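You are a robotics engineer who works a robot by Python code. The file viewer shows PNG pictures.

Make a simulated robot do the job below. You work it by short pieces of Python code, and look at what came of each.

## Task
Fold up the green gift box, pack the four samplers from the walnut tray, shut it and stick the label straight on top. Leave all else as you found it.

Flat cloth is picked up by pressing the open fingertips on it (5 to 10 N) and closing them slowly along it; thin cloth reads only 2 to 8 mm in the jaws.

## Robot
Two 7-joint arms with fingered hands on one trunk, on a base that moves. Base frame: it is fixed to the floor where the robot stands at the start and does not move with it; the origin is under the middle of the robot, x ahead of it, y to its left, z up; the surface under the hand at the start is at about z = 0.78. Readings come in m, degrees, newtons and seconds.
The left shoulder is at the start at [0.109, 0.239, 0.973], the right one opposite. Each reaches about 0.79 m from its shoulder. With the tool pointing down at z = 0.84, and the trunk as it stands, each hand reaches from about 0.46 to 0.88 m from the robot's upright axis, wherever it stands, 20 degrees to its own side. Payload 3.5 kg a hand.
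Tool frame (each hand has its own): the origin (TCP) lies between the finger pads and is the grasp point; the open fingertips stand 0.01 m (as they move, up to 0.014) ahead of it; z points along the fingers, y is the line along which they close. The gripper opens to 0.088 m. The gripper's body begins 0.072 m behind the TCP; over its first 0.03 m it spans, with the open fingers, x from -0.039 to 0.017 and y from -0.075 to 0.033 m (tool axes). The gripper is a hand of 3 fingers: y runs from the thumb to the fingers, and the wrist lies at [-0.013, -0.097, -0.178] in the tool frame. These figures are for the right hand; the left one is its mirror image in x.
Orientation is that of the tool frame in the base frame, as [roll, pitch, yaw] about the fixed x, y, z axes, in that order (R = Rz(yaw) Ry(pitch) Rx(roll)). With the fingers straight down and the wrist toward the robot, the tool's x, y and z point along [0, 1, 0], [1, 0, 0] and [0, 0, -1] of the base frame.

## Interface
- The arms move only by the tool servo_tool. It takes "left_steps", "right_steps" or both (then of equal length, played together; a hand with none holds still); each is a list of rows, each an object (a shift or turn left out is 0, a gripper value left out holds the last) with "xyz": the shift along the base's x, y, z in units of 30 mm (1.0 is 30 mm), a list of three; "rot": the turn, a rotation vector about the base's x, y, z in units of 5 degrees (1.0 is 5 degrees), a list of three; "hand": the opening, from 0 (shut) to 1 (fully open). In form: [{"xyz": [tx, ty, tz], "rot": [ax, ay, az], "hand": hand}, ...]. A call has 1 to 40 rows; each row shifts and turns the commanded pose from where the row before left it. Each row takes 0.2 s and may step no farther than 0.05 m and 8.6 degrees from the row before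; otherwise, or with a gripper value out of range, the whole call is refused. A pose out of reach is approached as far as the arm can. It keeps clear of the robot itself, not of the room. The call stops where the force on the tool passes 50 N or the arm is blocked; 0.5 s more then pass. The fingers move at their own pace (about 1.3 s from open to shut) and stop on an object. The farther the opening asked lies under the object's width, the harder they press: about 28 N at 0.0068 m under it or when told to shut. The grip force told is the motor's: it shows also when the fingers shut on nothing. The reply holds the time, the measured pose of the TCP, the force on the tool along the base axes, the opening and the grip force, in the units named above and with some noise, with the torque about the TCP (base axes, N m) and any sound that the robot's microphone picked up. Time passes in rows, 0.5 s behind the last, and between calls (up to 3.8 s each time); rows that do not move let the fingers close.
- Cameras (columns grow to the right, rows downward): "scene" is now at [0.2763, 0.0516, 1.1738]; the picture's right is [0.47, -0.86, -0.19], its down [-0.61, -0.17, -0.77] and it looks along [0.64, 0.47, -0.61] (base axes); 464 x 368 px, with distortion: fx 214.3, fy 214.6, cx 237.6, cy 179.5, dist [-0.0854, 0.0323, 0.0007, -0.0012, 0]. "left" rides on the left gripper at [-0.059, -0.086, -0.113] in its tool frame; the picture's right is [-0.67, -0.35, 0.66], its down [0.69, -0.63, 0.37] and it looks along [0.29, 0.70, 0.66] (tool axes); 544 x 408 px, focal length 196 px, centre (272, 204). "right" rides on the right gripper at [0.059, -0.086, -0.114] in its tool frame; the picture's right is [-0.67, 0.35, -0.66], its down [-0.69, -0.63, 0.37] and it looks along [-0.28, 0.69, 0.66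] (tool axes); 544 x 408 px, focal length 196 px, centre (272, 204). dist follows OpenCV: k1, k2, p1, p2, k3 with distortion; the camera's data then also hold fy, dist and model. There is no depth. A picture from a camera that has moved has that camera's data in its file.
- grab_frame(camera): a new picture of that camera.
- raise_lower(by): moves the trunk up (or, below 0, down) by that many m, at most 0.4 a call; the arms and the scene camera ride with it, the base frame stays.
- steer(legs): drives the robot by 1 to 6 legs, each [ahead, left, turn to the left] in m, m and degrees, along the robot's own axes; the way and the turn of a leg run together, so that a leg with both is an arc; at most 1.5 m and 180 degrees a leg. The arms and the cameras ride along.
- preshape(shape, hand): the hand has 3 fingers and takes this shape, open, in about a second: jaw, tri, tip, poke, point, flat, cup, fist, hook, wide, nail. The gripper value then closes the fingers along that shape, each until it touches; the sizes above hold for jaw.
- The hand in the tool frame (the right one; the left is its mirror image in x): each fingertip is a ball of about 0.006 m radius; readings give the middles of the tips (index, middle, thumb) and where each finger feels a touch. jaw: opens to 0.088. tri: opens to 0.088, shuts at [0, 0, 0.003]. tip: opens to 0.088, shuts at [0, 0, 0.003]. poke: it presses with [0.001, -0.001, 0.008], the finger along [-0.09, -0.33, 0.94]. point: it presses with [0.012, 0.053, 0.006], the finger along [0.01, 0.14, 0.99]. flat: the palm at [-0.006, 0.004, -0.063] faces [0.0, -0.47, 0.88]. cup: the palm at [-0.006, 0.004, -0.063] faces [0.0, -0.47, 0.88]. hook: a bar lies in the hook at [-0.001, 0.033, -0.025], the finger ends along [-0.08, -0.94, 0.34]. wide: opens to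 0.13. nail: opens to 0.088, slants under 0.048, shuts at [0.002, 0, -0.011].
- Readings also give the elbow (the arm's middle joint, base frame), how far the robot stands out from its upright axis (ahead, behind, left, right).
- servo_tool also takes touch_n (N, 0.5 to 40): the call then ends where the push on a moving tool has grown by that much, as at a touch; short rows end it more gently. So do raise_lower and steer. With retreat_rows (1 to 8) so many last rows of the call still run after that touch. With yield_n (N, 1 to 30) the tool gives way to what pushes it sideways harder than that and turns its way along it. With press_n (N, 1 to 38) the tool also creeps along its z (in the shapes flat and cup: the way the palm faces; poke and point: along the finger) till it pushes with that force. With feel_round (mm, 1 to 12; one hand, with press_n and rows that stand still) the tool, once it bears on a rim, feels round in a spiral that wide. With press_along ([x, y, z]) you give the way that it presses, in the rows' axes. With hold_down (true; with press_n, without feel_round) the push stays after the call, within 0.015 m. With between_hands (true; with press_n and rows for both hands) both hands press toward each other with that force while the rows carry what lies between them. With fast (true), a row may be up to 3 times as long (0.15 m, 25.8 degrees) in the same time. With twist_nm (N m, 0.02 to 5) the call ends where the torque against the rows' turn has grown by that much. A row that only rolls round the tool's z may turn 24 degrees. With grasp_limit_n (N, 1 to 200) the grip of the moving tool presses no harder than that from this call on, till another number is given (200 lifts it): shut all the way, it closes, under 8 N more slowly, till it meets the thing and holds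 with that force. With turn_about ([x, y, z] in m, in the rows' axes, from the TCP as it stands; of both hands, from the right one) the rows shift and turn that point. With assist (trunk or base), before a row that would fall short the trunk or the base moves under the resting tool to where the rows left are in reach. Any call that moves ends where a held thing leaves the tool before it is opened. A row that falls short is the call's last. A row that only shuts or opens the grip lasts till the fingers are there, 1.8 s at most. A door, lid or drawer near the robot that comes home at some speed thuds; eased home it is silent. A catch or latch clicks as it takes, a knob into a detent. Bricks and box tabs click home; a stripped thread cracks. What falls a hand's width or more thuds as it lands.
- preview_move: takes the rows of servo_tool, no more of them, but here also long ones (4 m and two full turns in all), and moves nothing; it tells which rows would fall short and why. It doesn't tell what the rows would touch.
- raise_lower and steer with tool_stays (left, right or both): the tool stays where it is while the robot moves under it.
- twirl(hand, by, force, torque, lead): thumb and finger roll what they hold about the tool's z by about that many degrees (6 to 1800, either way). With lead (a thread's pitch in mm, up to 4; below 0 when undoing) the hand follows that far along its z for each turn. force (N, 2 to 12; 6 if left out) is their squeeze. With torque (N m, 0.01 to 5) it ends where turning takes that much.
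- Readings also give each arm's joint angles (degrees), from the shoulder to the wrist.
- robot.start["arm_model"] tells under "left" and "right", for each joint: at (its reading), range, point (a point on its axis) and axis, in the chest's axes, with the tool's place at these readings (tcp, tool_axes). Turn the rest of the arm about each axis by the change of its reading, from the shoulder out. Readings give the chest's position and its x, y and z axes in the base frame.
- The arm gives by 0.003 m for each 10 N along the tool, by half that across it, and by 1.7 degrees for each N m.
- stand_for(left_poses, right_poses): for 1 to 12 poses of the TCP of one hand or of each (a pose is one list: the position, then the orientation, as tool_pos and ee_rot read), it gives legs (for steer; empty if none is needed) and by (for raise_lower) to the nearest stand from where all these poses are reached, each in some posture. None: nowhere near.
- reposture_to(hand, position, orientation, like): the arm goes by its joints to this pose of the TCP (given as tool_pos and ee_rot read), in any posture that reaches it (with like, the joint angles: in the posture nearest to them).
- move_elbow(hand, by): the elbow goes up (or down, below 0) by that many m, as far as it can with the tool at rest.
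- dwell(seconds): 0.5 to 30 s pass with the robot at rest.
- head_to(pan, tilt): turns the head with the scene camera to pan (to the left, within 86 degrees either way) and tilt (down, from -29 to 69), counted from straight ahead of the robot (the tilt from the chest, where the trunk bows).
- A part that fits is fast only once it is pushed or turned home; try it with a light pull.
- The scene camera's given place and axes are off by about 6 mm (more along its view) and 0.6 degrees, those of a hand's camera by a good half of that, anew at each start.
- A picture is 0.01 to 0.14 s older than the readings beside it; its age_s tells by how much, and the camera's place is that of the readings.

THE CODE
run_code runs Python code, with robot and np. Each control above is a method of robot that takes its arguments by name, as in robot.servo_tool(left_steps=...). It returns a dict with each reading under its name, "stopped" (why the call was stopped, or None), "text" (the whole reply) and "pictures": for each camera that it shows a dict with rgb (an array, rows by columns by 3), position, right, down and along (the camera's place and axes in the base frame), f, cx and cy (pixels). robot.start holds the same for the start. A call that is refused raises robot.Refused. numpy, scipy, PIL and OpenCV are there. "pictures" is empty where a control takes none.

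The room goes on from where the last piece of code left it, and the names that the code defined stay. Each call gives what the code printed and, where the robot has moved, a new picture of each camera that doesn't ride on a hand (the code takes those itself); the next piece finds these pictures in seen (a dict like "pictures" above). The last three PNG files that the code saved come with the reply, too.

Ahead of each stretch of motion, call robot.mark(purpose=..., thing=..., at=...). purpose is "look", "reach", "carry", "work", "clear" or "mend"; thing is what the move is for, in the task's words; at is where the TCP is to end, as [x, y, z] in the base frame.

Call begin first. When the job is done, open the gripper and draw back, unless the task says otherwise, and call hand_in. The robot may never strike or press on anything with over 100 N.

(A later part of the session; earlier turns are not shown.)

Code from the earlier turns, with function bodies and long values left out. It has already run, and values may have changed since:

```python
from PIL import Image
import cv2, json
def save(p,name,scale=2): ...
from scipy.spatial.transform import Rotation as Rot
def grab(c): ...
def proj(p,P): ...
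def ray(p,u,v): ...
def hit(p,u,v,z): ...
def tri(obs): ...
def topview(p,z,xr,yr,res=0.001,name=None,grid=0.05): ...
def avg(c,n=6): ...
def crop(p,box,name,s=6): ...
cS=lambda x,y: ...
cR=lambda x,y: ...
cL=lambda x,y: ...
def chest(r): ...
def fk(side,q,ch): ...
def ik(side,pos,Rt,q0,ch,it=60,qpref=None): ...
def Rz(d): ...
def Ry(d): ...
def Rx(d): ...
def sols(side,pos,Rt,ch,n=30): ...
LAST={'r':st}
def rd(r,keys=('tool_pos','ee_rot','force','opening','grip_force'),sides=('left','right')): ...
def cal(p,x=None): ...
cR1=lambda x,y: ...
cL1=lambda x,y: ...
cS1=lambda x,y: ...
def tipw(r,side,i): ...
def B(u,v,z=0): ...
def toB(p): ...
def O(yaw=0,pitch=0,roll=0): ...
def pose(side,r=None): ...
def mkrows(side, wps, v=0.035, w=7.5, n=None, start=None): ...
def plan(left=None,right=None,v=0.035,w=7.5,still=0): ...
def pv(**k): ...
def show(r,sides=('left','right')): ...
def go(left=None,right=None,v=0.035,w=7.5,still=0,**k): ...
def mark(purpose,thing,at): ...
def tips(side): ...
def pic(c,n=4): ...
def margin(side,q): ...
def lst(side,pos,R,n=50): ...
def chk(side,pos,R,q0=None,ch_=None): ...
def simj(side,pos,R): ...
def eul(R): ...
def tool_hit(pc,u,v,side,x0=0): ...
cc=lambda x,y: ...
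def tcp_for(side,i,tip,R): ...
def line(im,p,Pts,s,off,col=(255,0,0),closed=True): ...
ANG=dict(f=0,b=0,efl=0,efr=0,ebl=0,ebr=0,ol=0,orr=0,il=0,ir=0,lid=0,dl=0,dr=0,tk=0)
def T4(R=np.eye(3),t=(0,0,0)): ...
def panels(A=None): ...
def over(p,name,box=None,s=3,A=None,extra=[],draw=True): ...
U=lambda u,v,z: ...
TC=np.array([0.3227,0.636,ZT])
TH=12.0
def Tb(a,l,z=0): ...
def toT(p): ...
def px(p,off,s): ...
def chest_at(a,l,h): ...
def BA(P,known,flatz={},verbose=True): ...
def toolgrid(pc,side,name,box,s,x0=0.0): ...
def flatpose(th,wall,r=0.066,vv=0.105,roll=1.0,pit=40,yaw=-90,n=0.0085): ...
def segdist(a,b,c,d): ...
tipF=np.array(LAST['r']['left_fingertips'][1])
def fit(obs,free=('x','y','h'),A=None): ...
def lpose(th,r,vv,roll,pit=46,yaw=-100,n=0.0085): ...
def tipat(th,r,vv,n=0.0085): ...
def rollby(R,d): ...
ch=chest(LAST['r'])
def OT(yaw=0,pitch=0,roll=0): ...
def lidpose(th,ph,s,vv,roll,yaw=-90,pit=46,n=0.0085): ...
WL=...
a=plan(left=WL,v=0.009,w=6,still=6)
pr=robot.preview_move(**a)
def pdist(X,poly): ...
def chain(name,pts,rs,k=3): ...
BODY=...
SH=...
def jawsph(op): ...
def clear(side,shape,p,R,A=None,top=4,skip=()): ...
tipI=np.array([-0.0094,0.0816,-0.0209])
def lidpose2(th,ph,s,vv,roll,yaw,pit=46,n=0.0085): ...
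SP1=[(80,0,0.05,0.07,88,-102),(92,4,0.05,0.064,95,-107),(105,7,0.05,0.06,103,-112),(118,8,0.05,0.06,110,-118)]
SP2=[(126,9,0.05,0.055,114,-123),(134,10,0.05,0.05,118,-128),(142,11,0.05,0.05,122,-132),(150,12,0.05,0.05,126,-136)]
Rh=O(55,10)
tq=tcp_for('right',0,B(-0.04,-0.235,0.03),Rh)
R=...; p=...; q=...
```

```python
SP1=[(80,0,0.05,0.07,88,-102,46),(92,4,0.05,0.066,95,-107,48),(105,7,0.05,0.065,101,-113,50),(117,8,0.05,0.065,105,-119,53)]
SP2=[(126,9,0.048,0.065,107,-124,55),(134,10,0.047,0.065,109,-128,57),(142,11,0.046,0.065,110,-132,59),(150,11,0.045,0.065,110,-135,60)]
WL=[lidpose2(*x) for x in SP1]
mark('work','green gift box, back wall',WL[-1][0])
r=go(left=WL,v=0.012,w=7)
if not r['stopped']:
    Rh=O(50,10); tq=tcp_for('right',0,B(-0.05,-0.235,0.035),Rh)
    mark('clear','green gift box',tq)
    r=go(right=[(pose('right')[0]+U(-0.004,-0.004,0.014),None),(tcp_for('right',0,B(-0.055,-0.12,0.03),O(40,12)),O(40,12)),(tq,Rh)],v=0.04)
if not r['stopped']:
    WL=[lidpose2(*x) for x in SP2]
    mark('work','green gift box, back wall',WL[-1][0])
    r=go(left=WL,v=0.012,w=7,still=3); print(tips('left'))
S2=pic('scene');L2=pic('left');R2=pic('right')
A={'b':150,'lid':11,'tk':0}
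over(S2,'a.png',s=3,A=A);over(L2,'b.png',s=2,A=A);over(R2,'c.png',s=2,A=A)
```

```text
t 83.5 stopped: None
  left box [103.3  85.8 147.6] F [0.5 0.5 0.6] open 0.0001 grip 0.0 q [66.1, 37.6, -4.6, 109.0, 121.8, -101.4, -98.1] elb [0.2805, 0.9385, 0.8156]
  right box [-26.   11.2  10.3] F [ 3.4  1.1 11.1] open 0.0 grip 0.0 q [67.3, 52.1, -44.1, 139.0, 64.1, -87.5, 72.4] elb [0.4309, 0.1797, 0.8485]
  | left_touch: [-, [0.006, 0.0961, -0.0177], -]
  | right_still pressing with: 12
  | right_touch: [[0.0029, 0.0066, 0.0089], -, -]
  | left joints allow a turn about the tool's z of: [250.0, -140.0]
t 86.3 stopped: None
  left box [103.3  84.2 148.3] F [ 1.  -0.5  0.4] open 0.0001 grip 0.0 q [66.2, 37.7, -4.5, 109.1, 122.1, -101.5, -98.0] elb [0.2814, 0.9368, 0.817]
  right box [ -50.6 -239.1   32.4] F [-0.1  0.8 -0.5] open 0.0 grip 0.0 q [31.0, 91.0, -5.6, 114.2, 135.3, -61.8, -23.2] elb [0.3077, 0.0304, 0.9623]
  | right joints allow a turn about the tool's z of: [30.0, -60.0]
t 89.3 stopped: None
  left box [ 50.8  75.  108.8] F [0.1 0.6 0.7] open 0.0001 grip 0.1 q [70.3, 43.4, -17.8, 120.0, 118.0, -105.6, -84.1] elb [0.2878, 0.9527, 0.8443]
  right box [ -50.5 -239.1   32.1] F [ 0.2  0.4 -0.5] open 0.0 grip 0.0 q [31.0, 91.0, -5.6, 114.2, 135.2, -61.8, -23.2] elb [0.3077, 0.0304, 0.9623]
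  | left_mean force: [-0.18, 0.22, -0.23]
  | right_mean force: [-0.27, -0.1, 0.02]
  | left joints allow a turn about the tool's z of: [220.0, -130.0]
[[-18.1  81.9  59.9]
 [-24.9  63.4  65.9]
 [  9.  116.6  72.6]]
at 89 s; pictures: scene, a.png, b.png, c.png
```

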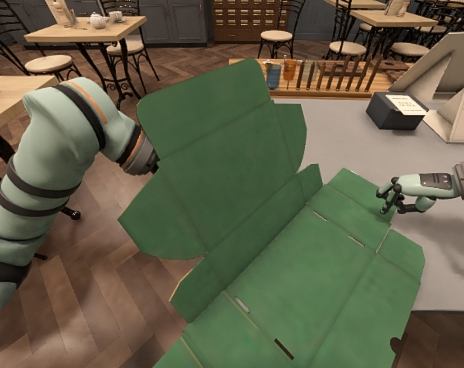

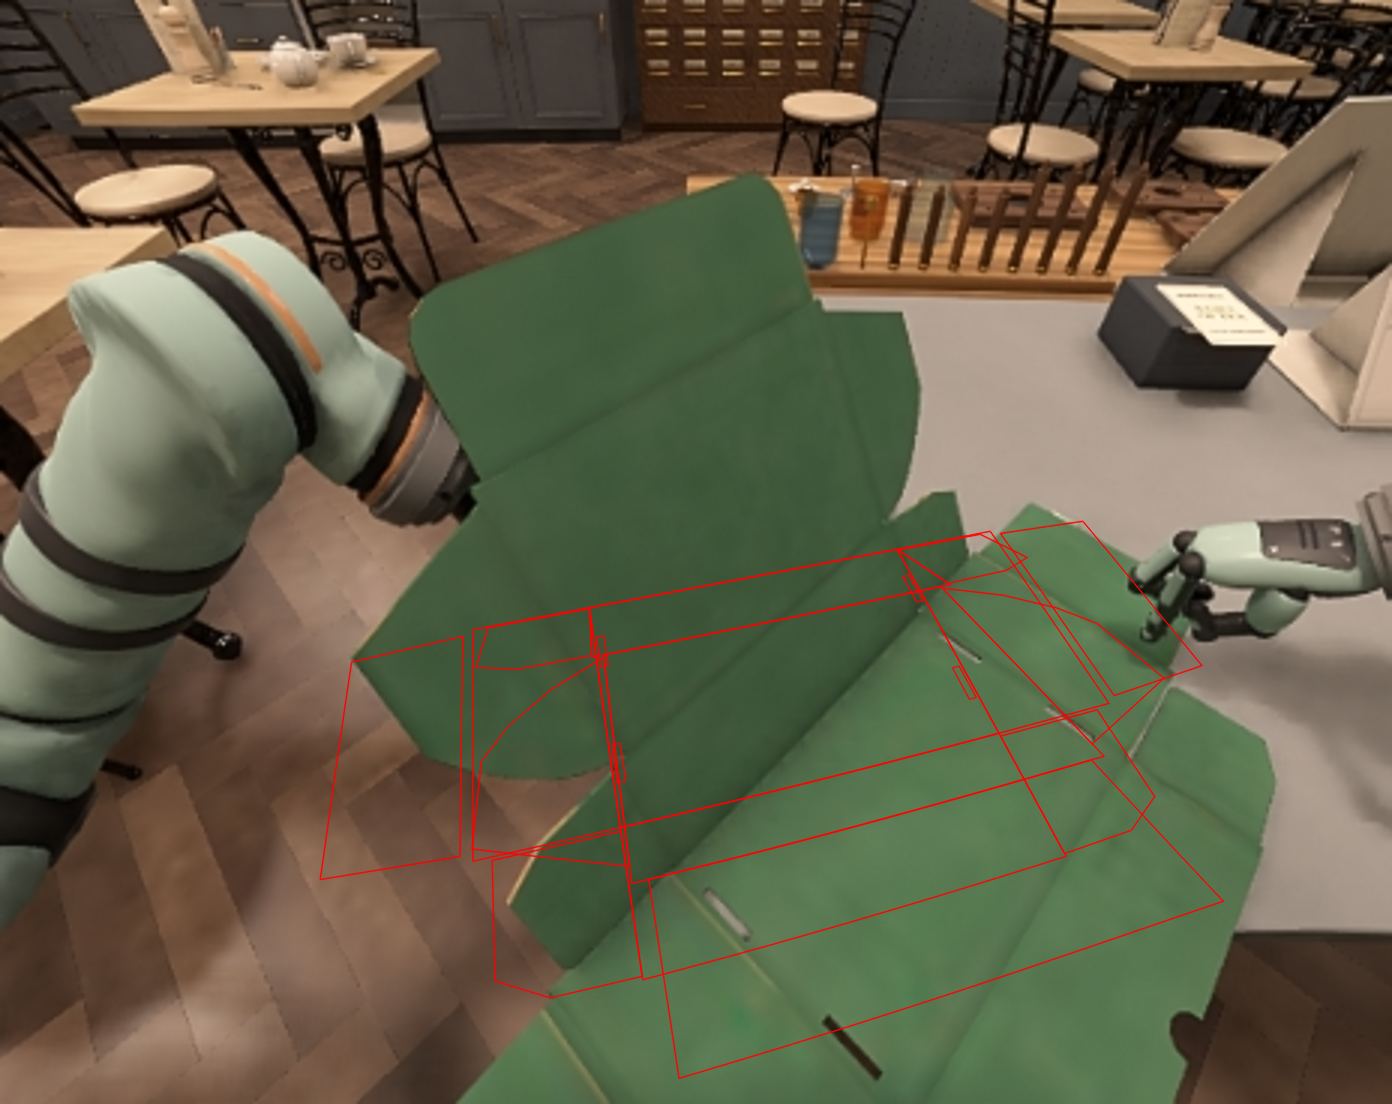

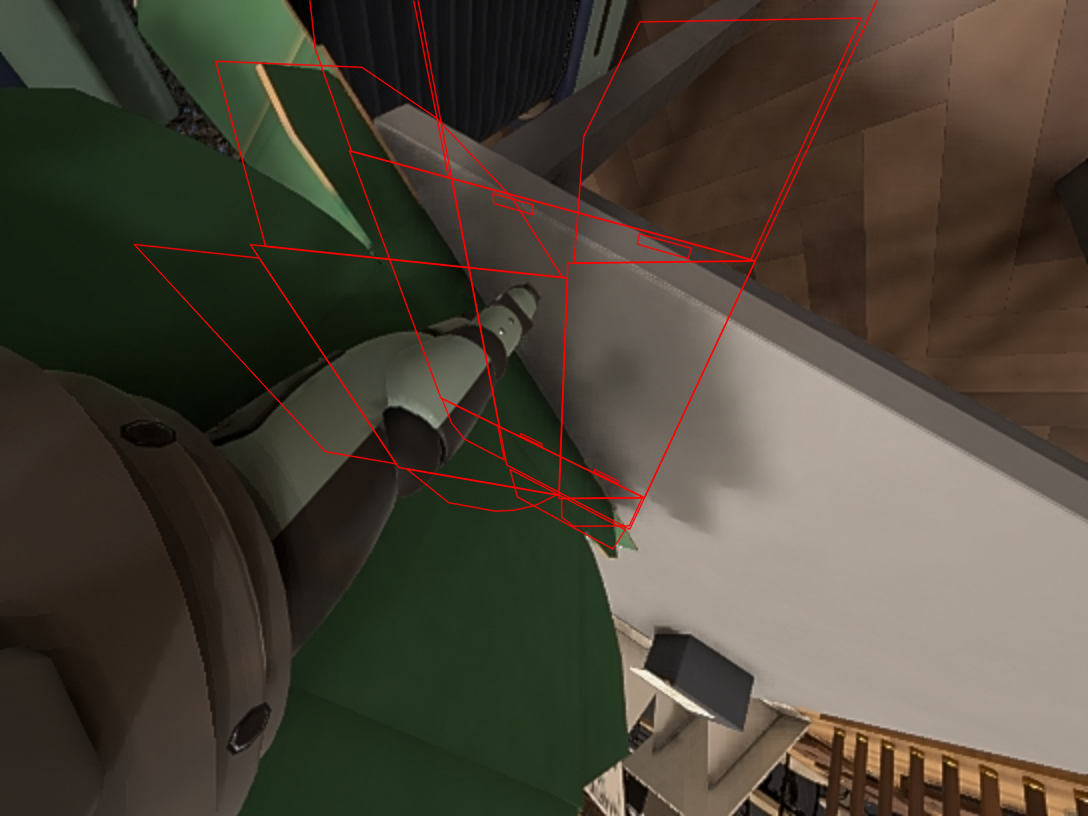

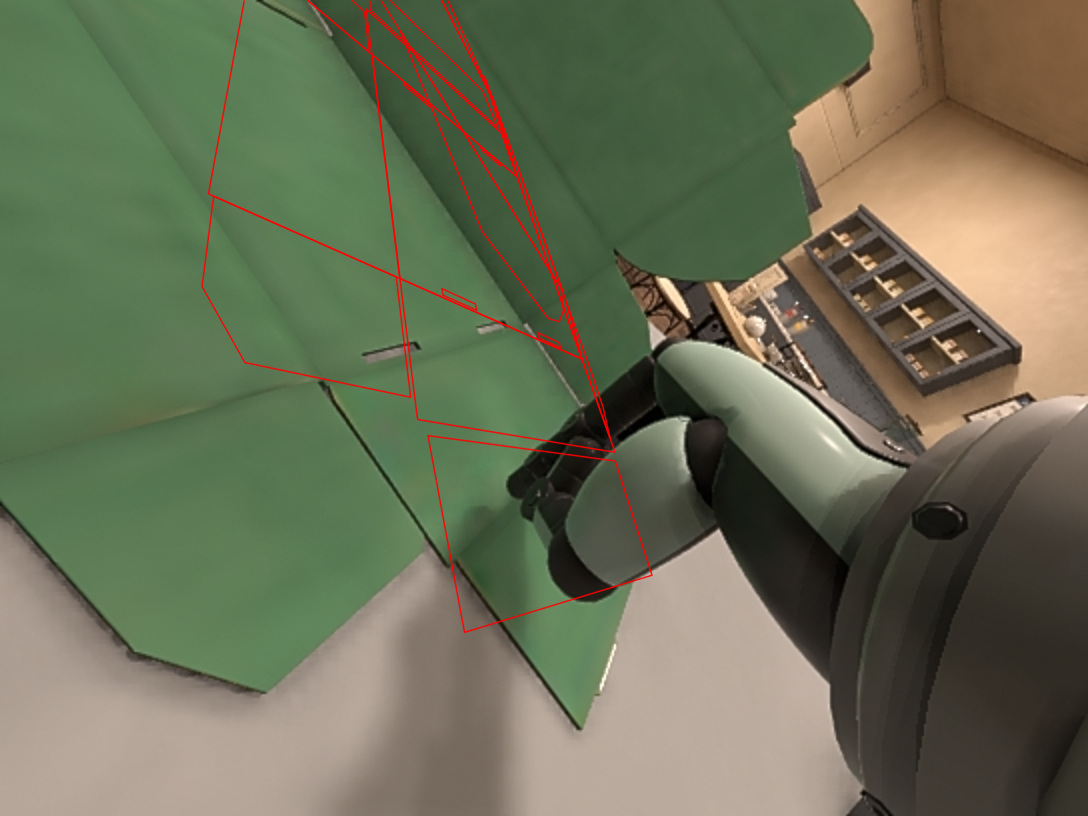

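```python
s_=px(S2,(0,0),3); r_=px(R2,(0,0),2)
BOX={'c':Tb(0.07,-0.14),'h':65.}
fit([s_(1130,757,'base',0),s_(920,612,'base',3),s_(1032,503,'ir',2),s_(1262,847,'f',1),s_(1267,742,'efr',2),s_(672,874,'base',2),
     s_(612,772,'lid',3),s_(888,520,'lid',0),s_(353,661,'dl',4),s_(902,313,'dr',4),s_(510,903,'ebl',2),s_(954,491,'ebr',2),s_(473,487,'lid',2),s_(819,299,'lid',1),
     s_(580,238,'tk',(1,2)),
     r_(322,383,'base',0),r_(527,324,'base',3),r_(265,692,'efr',2),r_(134,652,'efr',3),r_(581,729,'ir',1),r_(614,251,'lid',0),r_(796,121,'lid',1),r_(811,235,'dr',4)],
    free=('x','y','h','b','lid','tk'),A={'b':65,'lid':-5,'tk':0})
print(toT(BOX['c']),tips('left'),tips('right'))
def cog(A=None):
    Pn=panels(A);m=0;c=0
    for k,poly in Pn.items():
        if k.startswith('slot'):continue
        for i in range(1,len(poly)-1):
            ar=np.linalg.norm(np.cross(poly[i]-poly[0],poly[i+1]-poly[0]))/2; m+=ar;c=c+ar*(poly[0]+poly[i]+poly[i+1])/3
    return c/m,m
print('cog',toT(cog()[0]),toB(cog()[0]),cog()[1])
over(S2,'a.png',s=3);over(R2,'c.png',s=2)
def planview(name='b.png',A=None):
    im=np.full((900,1100,3),255,np.uint8); f=lambda X:(int(450-toT(X)[1]*1000),int(620-toT(X)[0]*1000))
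    cv2.polylines(im,[np.array([f(Tb(0,0)),f(Tb(0.673,0)),f(Tb(0.673,-1.1)),f(Tb(0,-1.1))])],True,(0,0,0),2)
    cv2.polylines(im,[np.array([f(Tb(0.48,-0.493)),f(Tb(0.6,-0.493)),f(Tb(0.6,-0.61)),f(Tb(0.48,-0.61))])],True,(0,0,0),2)
    for k,poly in panels(A).items(): cv2.polylines(im,[np.array([f(x) for x in poly])],True,(0,140,0),1)
    cv2.circle(im,f(cog(A)[0]),5,(255,0,0),-1)
    for s in ['left','right']:
        for i in range(3): cv2.circle(im,f(tipw(LAST['r'],s,i)),6,(0,0,255),1)
        P_=fk(s,LAST['r'][s+'_joint angles'],chest(LAST['r']))[2]
        cv2.polylines(im,[np.array([f(x) for x in P_]+[f(pose(s)[0])])],False,(0,0,255),2)
    Image.fromarray(im).save(name)
planview()
```

```text
{'x': 417.8, 'y': 483.0, 'h': 57.5, 'b': 61.0, 'lid': -1.0, 'tk': -4.5} res [0.5 0.7 0.1 0.3 0.4 2.2 5.6 2.2 1.4 0.6 0.6 0.3 2.8 0.8 0.  1.4 0.3 1.2 2.3 2.7 1.  2.2 0.6]
[ 0.0612 -0.1695  0.    ] [[147.1  62.5  59.9]
 [131.5  50.4  65.9]
 [188.4  77.7  72.6]] [[ -50.1 -190.5   29.1]
 [ -56.9 -204.3   70.2]
 [ -59.5 -190.6   65.8]]
cog [ 0.0956 -0.1346  0.0551] [ 0.049  -0.      0.0551] 0.20142060000000003
at 89 s; pictures: a.png, c.png, b.png
```

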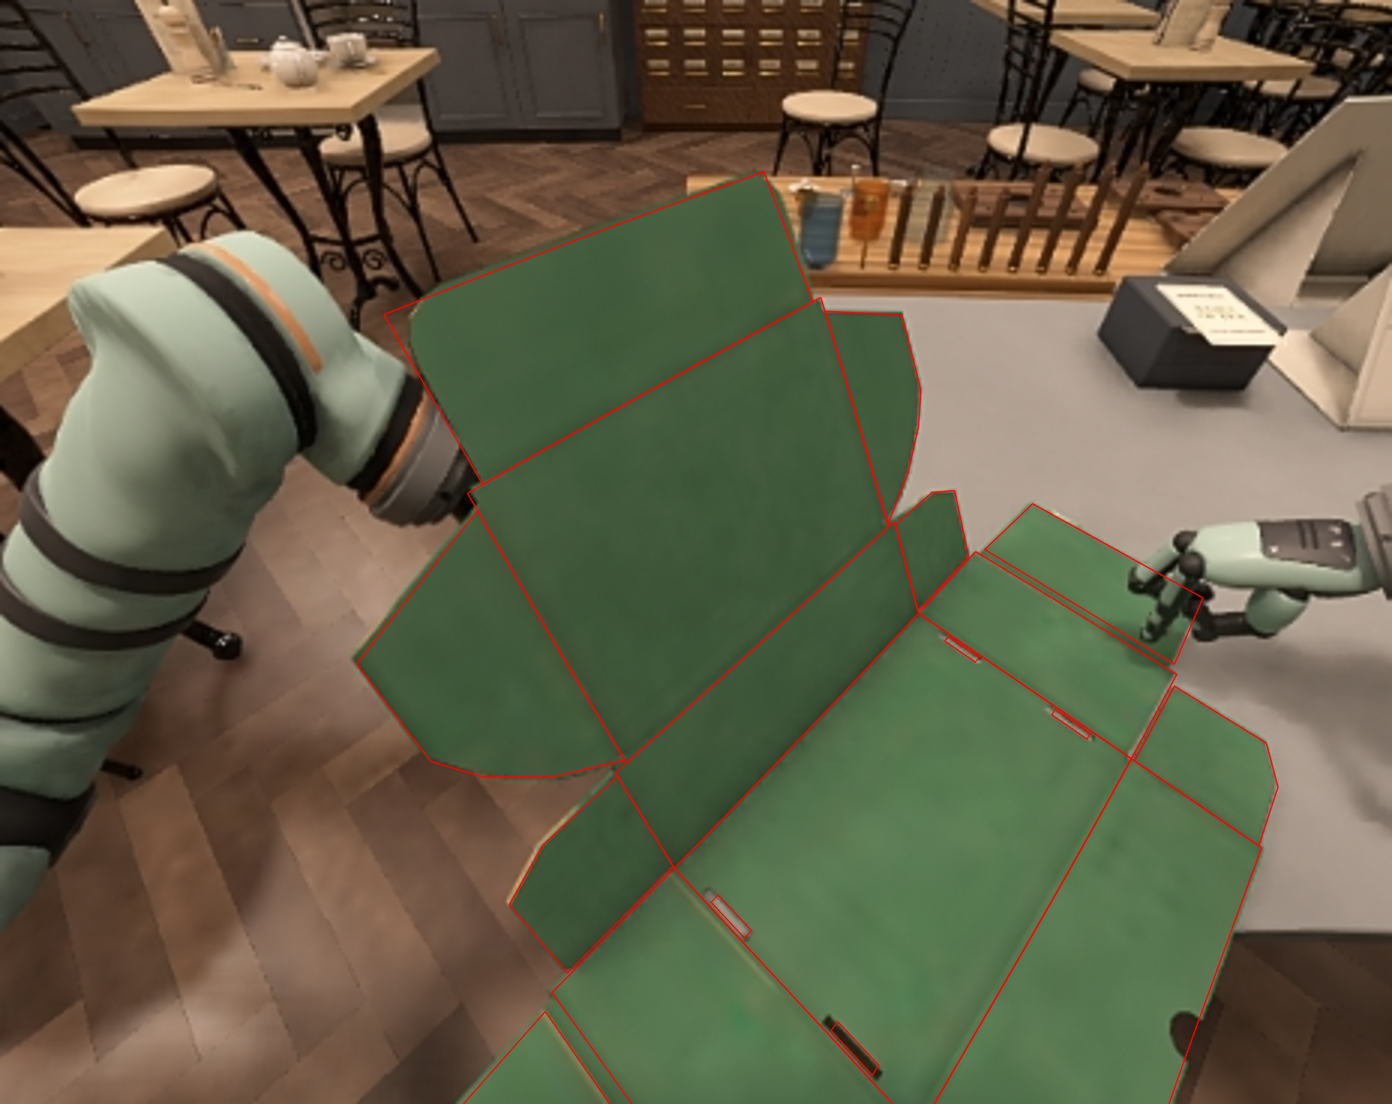

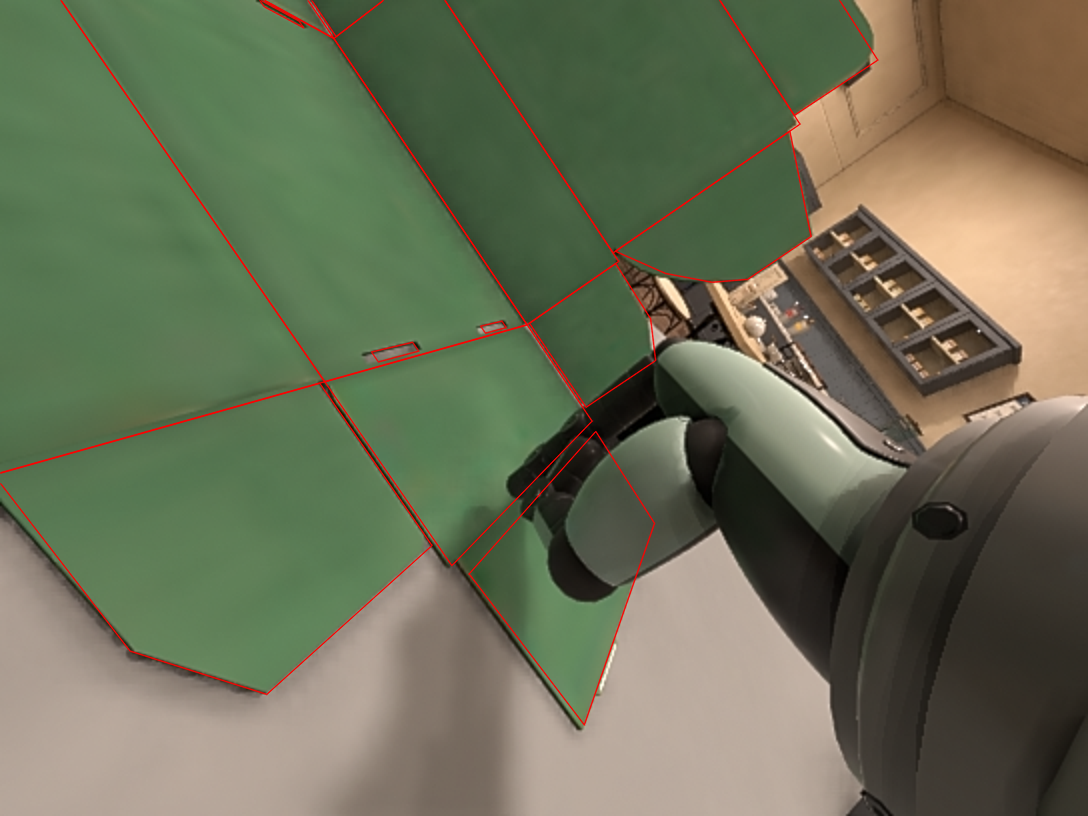

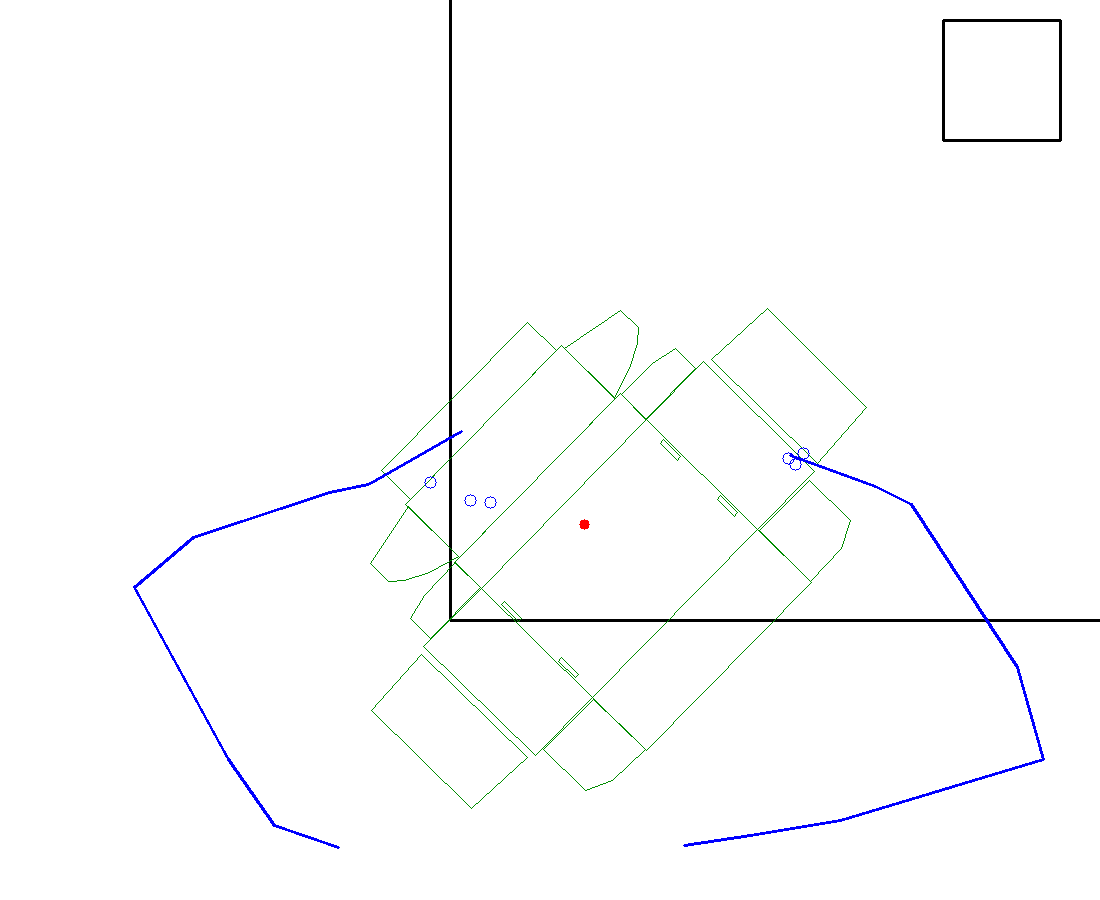

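```python
ch=chest(LAST['r'])
def pdv(X,poly):
    poly=np.asarray(poly); n=np.cross(poly[1]-poly[0],poly[2]-poly[1]); n/=np.linalg.norm(n)
    h=(X-poly[0])@n; a=poly; e=np.roll(poly,-1,0)-a; d=X[:,None]-a[None]
    t=np.clip((d*e).sum(2)/(e*e).sum(1),0,1); best=np.linalg.norm(d-t[...,None]*e,axis=2).min(1)
    sg=np.cross(e[None],d)@n; ins=(sg.min(1)>=0)|(sg.max(1)<=0)
    return np.where(ins,np.abs(h),best)
def sph(side,shape,p,R):
    sp=(SH[shape] if isinstance(shape,str) else jawsph(shape))+BODY
    C=np.array([c for _,c,_ in sp])*[1 if side=='right' else -1,1,1]/1000
    return [n for n,_,_ in sp],p+C@R.T,np.array([r for _,_,r in sp],float)
def dmat(side,shape,p,R,Pn):
    nm,X,rr=sph(side,shape,p,R); out={k:pdv(X,poly)*1000-rr for k,poly in Pn.items() if not k.startswith('slot')}
    T=(X-TC)@Rz(TH); dd=np.stack([np.maximum(-T[:,0],0),np.maximum(T[:,1],0),np.maximum(T[:,2]-0.001,0)],1)
    out['table']=np.where(dd.any(1),np.linalg.norm(dd,axis=1),T[:,2])*1000-rr
    return nm,out
def clear(side,shape,p,R,A=None,top=4):
    nm,out=dmat(side,shape,p,R,panels(A)); res={}
    for k,d in out.items():
        for n,x in zip(nm,d): res[(n,k)]=min(x,res.get((n,k),1e9))
    return ' '.join('%s-%s:%.0f'%(a,b,d) for (a,b),d in sorted(res.items(),key=lambda x:x[1])[:top])
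def sweep(side,shape,W,A=None,top=3,k=3):
    p0,R0=pose(side); q=np.array(LAST['r'][side+'_joint angles']); ch=chest(LAST['r'])
    for i,wp in enumerate(W):
        p1=p0 if wp[0] is None else wp[0]; R1=R0 if wp[1] is None else wp[1]
        for a in np.linspace(0,1,k+1)[1:]:
            p=p0*(1-a)+p1*a; R=Rot.from_rotvec(a*Rot.from_matrix(R1@R0.T).as_rotvec()).as_matrix()@R0
            q,e=ik(side,p,R,q,ch); Ai=A[i] if isinstance(A,list) else A
            print(i,round(a,2),np.round(q).astype(int),'e%.3f'%e,'elb',np.round(toT(fk(side,q,ch)[2][3]),2),clear(side,shape,p,R,Ai,top))
        p0,R0=p1,R1
pl,Rl=pose('left')
Rw=Rz(TH)@Ry(-65)@Rz(-TH)@OT(-85,48)
WL=[(pl+U(0.07,0.02,0.0),None),(Tb(0.26,0.17,0.07)-Rw@tipF,Rw)]
sweep('left','flat',WL)
Rp=OT(62,8)
WR=[(tcp_for('right',0,B(0.0,-0.03,0.04),Rp),Rp),(tcp_for('right',0,B(0.06,0.095,0.014),Rp),Rp)]
sweep('right','poke',WR)
print(robot.preview_move(**plan(left=WL,right=WR))['text'])
```

```text
0 0.33 [  68   45  -15  117  121 -106  -89] e0.000 elb [0.02 0.33 0.06] flange-tk:9 wrist-tk:19 flange-lid:25
0 0.67 [  67   47  -13  115  123 -107  -92] e0.000 elb [0.02 0.34 0.07] flange-tk:30 wrist-tk:39 flange-lid:48
0 1.0 [  66   49  -11  112  126 -109  -96] e0.000 elb [0.01 0.35 0.07] flange-tk:50 wrist-tk:61 midTIP-table:63
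1 0.33 [  57   47   -2   96  136 -105 -105] e0.000 elb [-0.01  0.35  0.04] midTIP-table:85 idxTIP-table:90 mid0-table:97
1 0.67 [  56   45    2   76  150 -108 -110] e0.000 elb [-0.02  0.35  0.03] midTIP-table:125 idxTIP-table:128 mid0-table:137
1 1.0 [  62   41    9   47  162 -121 -106] e0.000 elb [0.01 0.33 0.03] midTIP-table:177 idxTIP-table:178 idx0-table:188
0 0.33 [ 38  92 -13 125 124 -55 -10] e0.000 elb [-0.13 -0.59  0.19] idxTIP-or:24 idxTIP-table:26 idxTIP-base:30
0 0.67 [ 49  90 -22 134 111 -54   9] e0.000 elb [-0.11 -0.58  0.19] idxTIP-base:27 idxTIP-table:29 idx0-base:38
0 1.0 [ 61  83 -30 142  99 -61  31] e0.000 elb [-0.07 -0.57  0.17] idxTIP-base:31 idxTIP-table:33 idx0-base:41
1 0.33 [ 67  72 -36 142  91 -72  46] e0.024 elb [-0.03 -0.54  0.14] idxTIP-base:22 idxTIP-table:24 idx0-base:33
1 0.67 [ 70  59 -41 142  85 -84  59] e0.031 elb [ 0.01 -0.49  0.1 ] idxTIP-base:14 idxTIP-table:15 idx0-base:24
1 1.0 [ 74  47 -48 142  80 -94  69] e0.023 elb [ 0.04 -0.44  0.07] idxTIP-base:5 idxTIP-table:7 idxTIP-b:11
right hand would fall short: row 9 (row 9: joint 4, 6 at its end (1 is at the shoulder); short by 0.009 m and 0.0 degrees; another posture of the arm reaches the last pose; with assist the robot looks for a place from which the rows are in reach)
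left fingertips at the last pose, as now bent (base frame): [[0.535, 0.863, 0.83], [0.546, 0.857, 0.848], [0.529, 0.896, 0.8]]
right fingertips at the last pose, as now bent (base frame): [[0.37, 0.585, 0.794], [0.378, 0.574, 0.835], [0.365, 0.578, 0.831]]
at 89 s; pictures: scene
```

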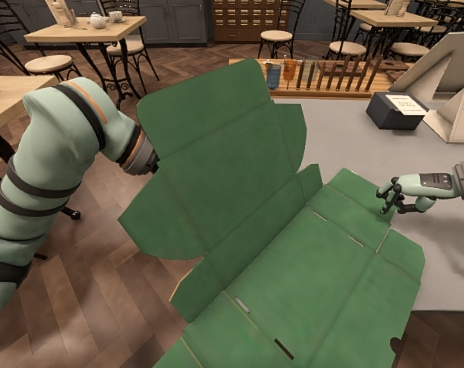

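```python
Rw=Rz(TH)@Ry(-65)@Rz(-TH)@OT(-90,48)
WL=[(pl+U(0.07,0.02,0.0),None),(Tb(0.22,0.15,0.08)-Rw@tipF,Rw)]
Rp=OT(82,2)
WR=[(tcp_for('right',0,B(0.035,-0.05,0.04),OT(78,4)),OT(78,4)),(tcp_for('right',0,B(0.062,0.092,0.014),Rp),Rp)]
sweep('right','poke',WR)
a=plan(left=WL,right=WR); pr=robot.preview_move(**a); print(pr['text'])
if 'every row is in reach' in pr['text']:
    mark('mend','green gift box',WR[-1][0])
    r=show(robot.servo_tool(**a)); print(tips('right'))
    S2=pic('scene');over(S2,'a.png',s=3)
```

```text
0 0.33 [ 47  88 -19 120 128 -63 -13] e0.000 elb [-0.11 -0.58  0.17] idxTIP-or:24 idxTIP-table:26 idxTIP-base:34
0 0.67 [ 60  81 -29 124 122 -68  -1] e0.000 elb [-0.07 -0.57  0.16] idxTIP-base:27 idxTIP-table:29 idxTIP-or:33
0 1.0 [ 71  73 -37 126 118 -73   9] e0.000 elb [-0.02 -0.54  0.15] idxTIP-base:31 idxTIP-table:32 idx0-base:41
1 0.33 [ 75  67 -42 131 110 -74  19] e0.000 elb [ 0.   -0.51  0.14] idxTIP-base:22 idxTIP-table:24 idx0-base:32
1 0.67 [ 80  60 -48 134 103 -76  30] e0.000 elb [ 0.03 -0.48  0.13] idxTIP-base:13 idxTIP-table:15 mid1-b:21
1 1.0 [ 84  52 -54 136  96 -79  40] e0.000 elb [ 0.05 -0.44  0.13] idxTIP-base:5 idxTIP-table:6 mid1-b:8
every row is in reach
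left fingertips at the last pose, as now bent (base frame): [[0.5, 0.837, 0.841], [0.511, 0.829, 0.858], [0.494, 0.872, 0.814]]
right fingertips at the last pose, as now bent (base frame): [[0.374, 0.586, 0.794], [0.384, 0.582, 0.836], [0.371, 0.581, 0.832]]
t 92.0 stopped: None
  left box [421.6  98.   38.5] F [ 1.1 -0.  -1.2] open 0.0001 grip 0.1 q [52.7, 43.9, 6.9, 68.5, 160.2, -111.2, -102.7] elb [0.2177, 0.9763, 0.7934]
  right box [63.5 92.4 17.7] F [0.2 0.5 0. ] open 0.0 grip 0.1 q [83.6, 51.2, -52.7, 136.6, 96.4, -80.5, 42.0] elb [0.4658, 0.2176, 0.907]
  | left joints allow a turn about the tool's z of: [120.0, -160.0]
  | right joints allow a turn about the tool's z of: [30.0, -100.0]
[[61.9 94.5 14.7]
 [64.8 82.9 56.9]
 [57.5 94.7 52.3]]
at 92 s; pictures: scene, a.png
```

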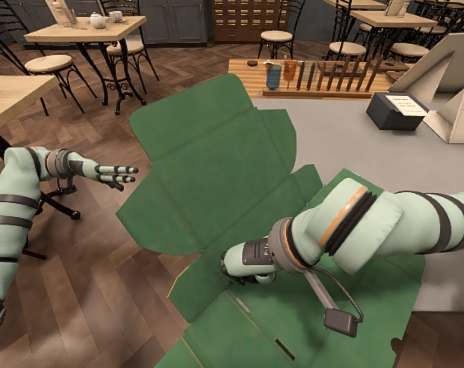

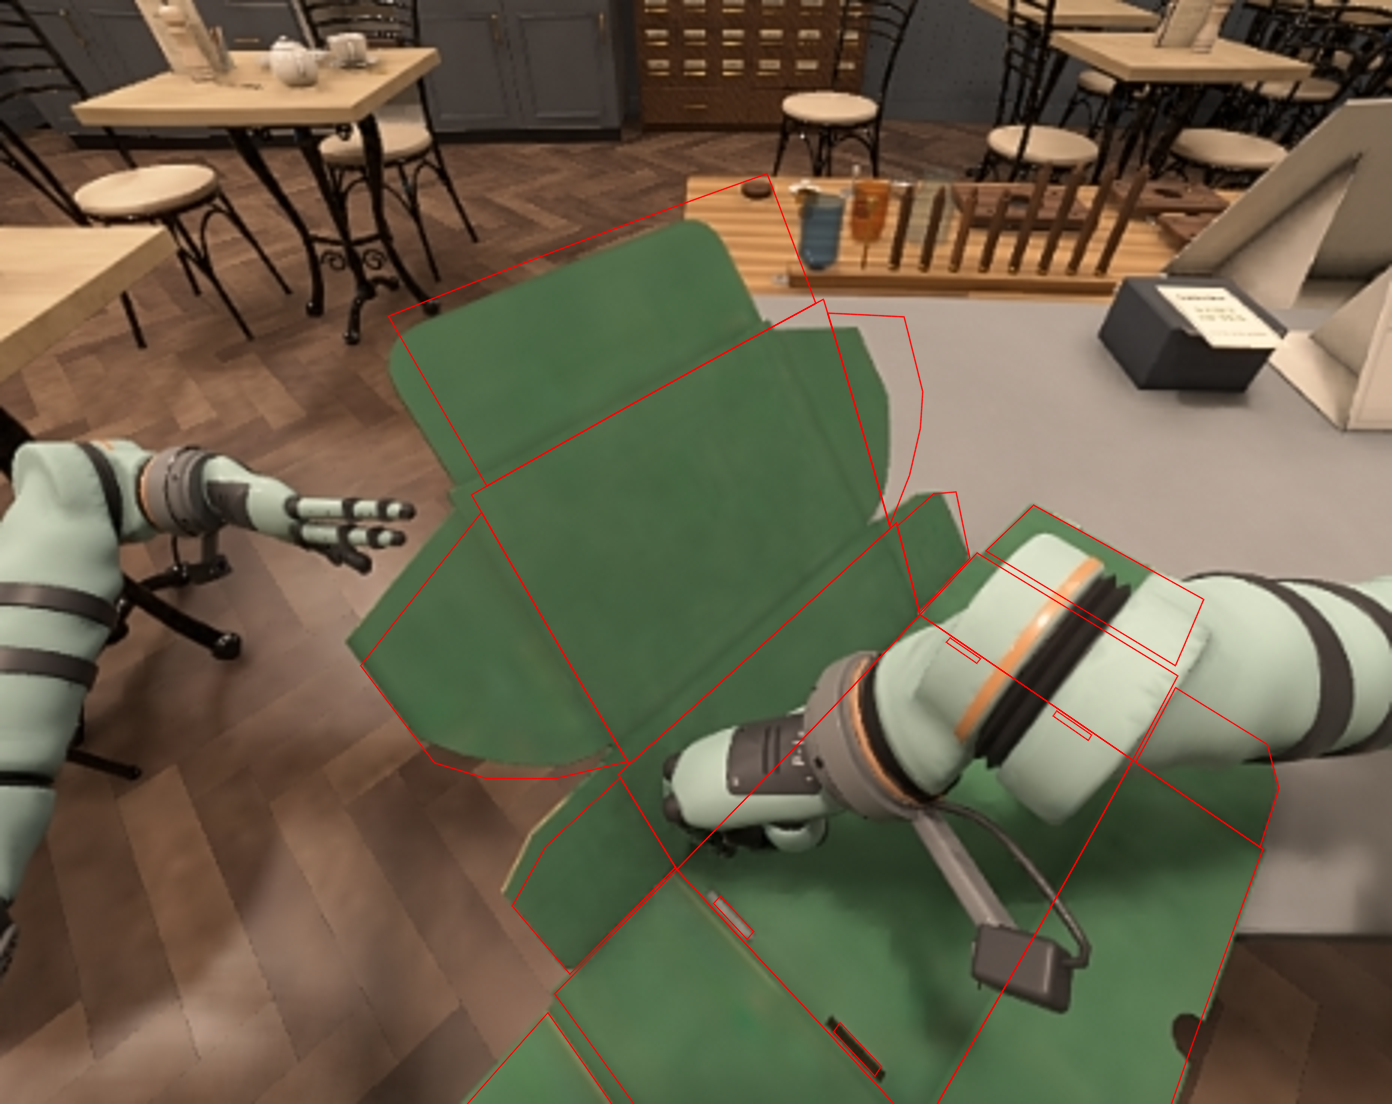

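```python
ANG.update(b=48,lid=-4,tk=0)
print(toT(tipw(LAST['r'],'right',0)))
def pk(a,l,z,yaw,pit=4): 
    R=OT(yaw,pit); return (tcp_for('right',0,Tb(a,l,z),R),R)
WR=[pk(0.048,-0.049,0.011,80),pk(0.070,-0.029,0.011,74),pk(0.11,-0.012,0.011,64),pk(0.16,-0.004,0.011,54,8)]
a=plan(right=WR,v=0.013,still=1); pr=robot.preview_move(**a); print(pr['text'])
if 'every row is in reach' in pr['text']:
    mark('mend','green gift box',WR[-1][0])
    r=show(robot.servo_tool(**a)); print(tips('right'))
    S2=pic('scene');R2=pic('right');over(S2,'a.png',s=3,draw=False);over(R2,'c.png',s=2,draw=False)
```

```text
[ 0.0372 -0.059   0.0147]
every row is in reach
right fingertips at the last pose, as now bent (base frame): [[0.483, 0.665, 0.79], [0.488, 0.653, 0.832], [0.476, 0.658, 0.828]]
t 95.9 stopped: None
  left box [421.9  98.   38.2] F [ 0.1  0.2 -0.4] open 0.0001 grip 0.0 q [52.7, 43.9, 6.9, 68.3, 160.0, -111.2, -102.9] elb [0.2177, 0.9763, 0.7934]
  right box [189.6  41.6  14.6] F [-0.6 -0.2  0.3] open 0.0 grip 0.0 q [84.5, 40.4, -54.0, 118.1, 74.7, -81.9, 60.6] elb [0.4715, 0.2693, 0.8845]
  | right joints allow a turn about the tool's z of: [70.0, -130.0]
[[188.8  43.5  12.9]
 [181.9  32.1  53. ]
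 [181.5  46.   48.6]]
at 96 s; pictures: scene, a.png, c.png
```

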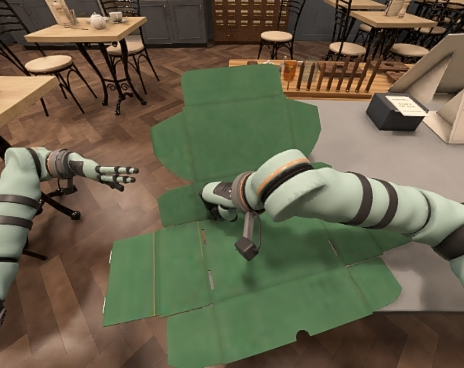

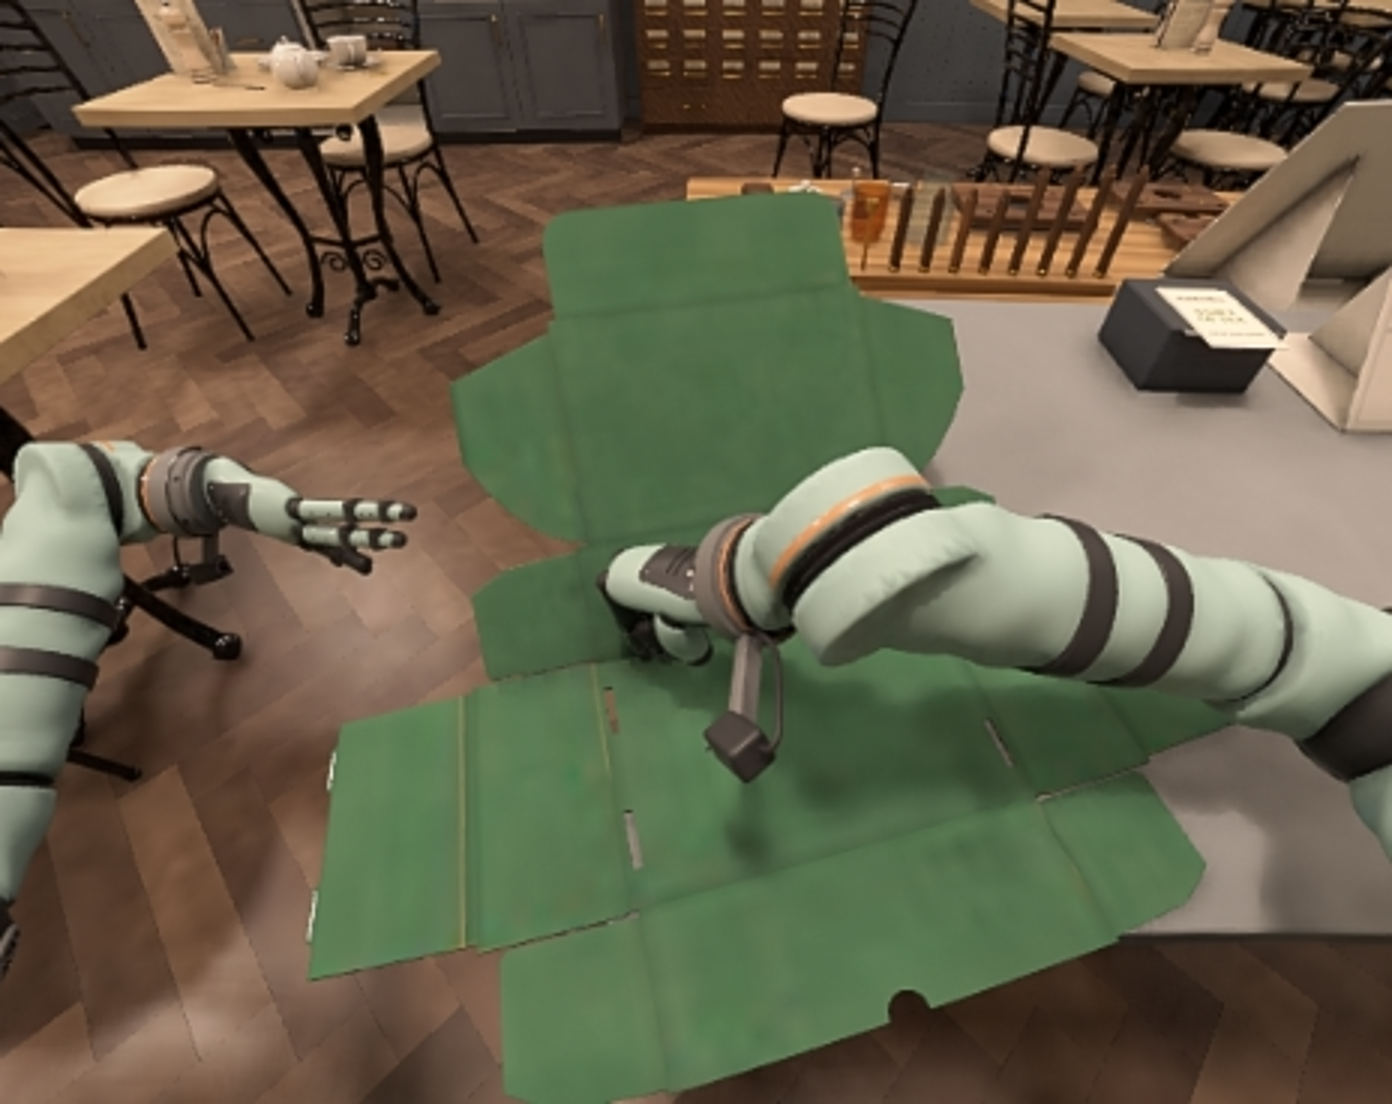

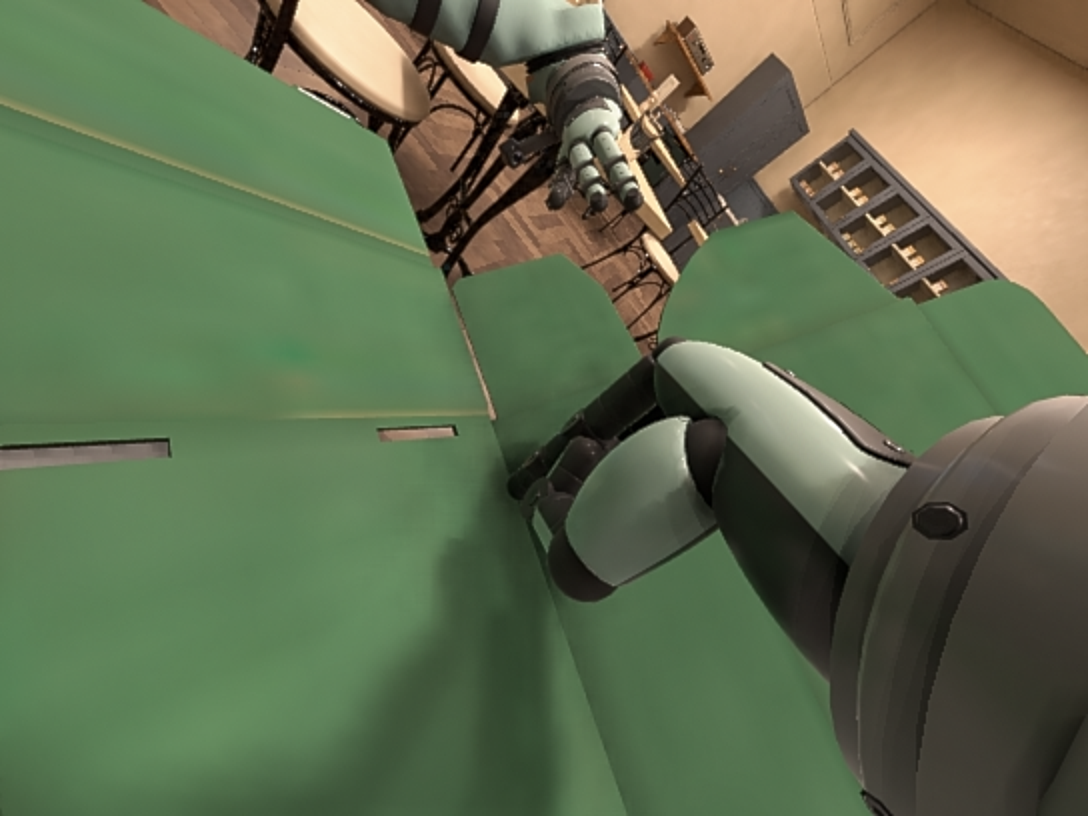

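```python
s_=px(S2,(0,0),3); r_=px(R2,(0,0),2)
BOX={'c':Tb(0.11,-0.1),'h':27.}
fit([s_(638,913,'base',1),s_(596,661,'base',2),s_(1038,798,'base',0),s_(308,978,'il',1),s_(341,725,'il',2),s_(1119,940,'f',1),s_(1205,866,'efr',2),
     s_(584,543,'lid',3),s_(452,384,'dl',4),s_(952,319,'dr',4),s_(471,598,'ebl',2),s_(700,199,'tk',(1,2)),
     r_(494,419,'base',2),r_(560,254,'ebl',2),r_(792,211,'dl',4),r_(388,141,'il',2)],free=('x','y','h','b','lid','tk'))
print(toT(BOX['c']),tips('right'))
planview()
```

```text
{'x': 457.1, 'y': 555.8, 'h': 26.3, 'b': 44.7, 'lid': -0.4, 'tk': -1.4} res [0.3 0.5 0.6 1.  0.8 1.5 0.8 1.6 1.3 0.4 1.2 0.  0.5 1.7 0.1 1.2]
[ 0.1148 -0.1063  0.    ] [[71.6 87.  12.9]
 [71.6 73.7 53. ]
 [64.  85.3 48.6]]
at 96 s; pictures: b.png
```

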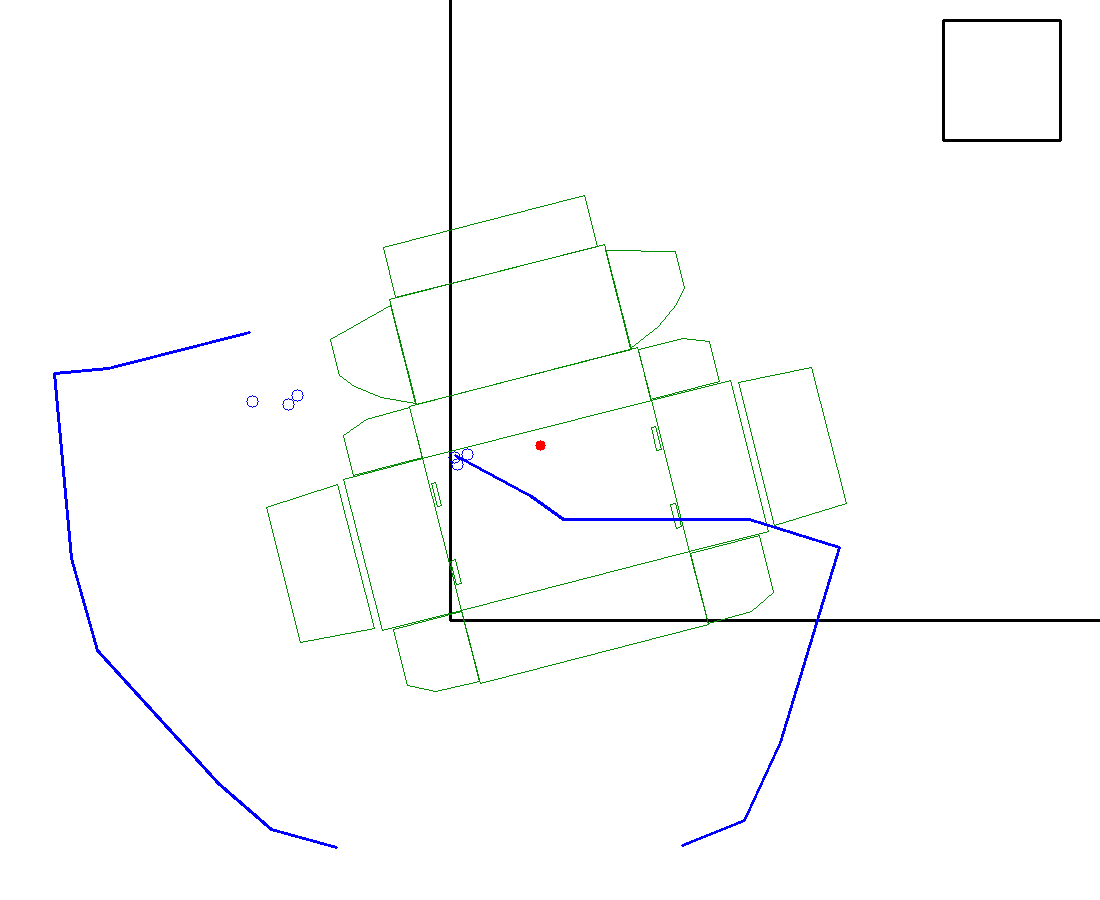

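```python
s0=toT(B(0.069,0.058))
WR=[pk(s0[0],s0[1],0.011,52,8),pk(0.215,-0.028,0.011,46,10),pk(0.264,-0.030,0.011,40,12)]
a=plan(right=WR,v=0.015,still=1); pr=robot.preview_move(**a); print(pr['text'])
if 'every row is in reach' in pr['text']:
    mark('mend','green gift box',WR[-1][0])
    r=show(robot.servo_tool(**a)); print(tips('right'))
    BOX={'c':Tb(0.19,-0.09),'h':12.}
    S2=pic('scene');R2=pic('right');over(S2,'a.png',s=3);over(R2,'c.png',s=2)
```

```text
every row is in reach
right fingertips at the last pose, as now bent (base frame): [[0.587, 0.66, 0.789], [0.588, 0.646, 0.829], [0.579, 0.654, 0.825]]
t 98.3 stopped: None
  left box [243.1 254.1  38.2] F [ 0.1  0.2 -0.4] open 0.0001 grip 0.1 q [52.7, 43.9, 6.9, 68.4, 160.0, -111.2, -102.9] elb [0.2177, 0.9763, 0.7934]
  right box [164.7  34.7  12. ] F [ 0.2 -0.2 -0.1] open 0.0 grip 0.1 q [83.8, 40.0, -51.1, 103.8, 67.2, -76.6, 58.9] elb [0.473, 0.2676, 0.8826]
  | right joints allow a turn about the tool's z of: [80.0, -270.0]
[[164.4  37.2   8.6]
 [158.   22.2  49.8]
 [153.8  35.5  45.5]]
at 98 s; pictures: scene, a.png, c.png
```

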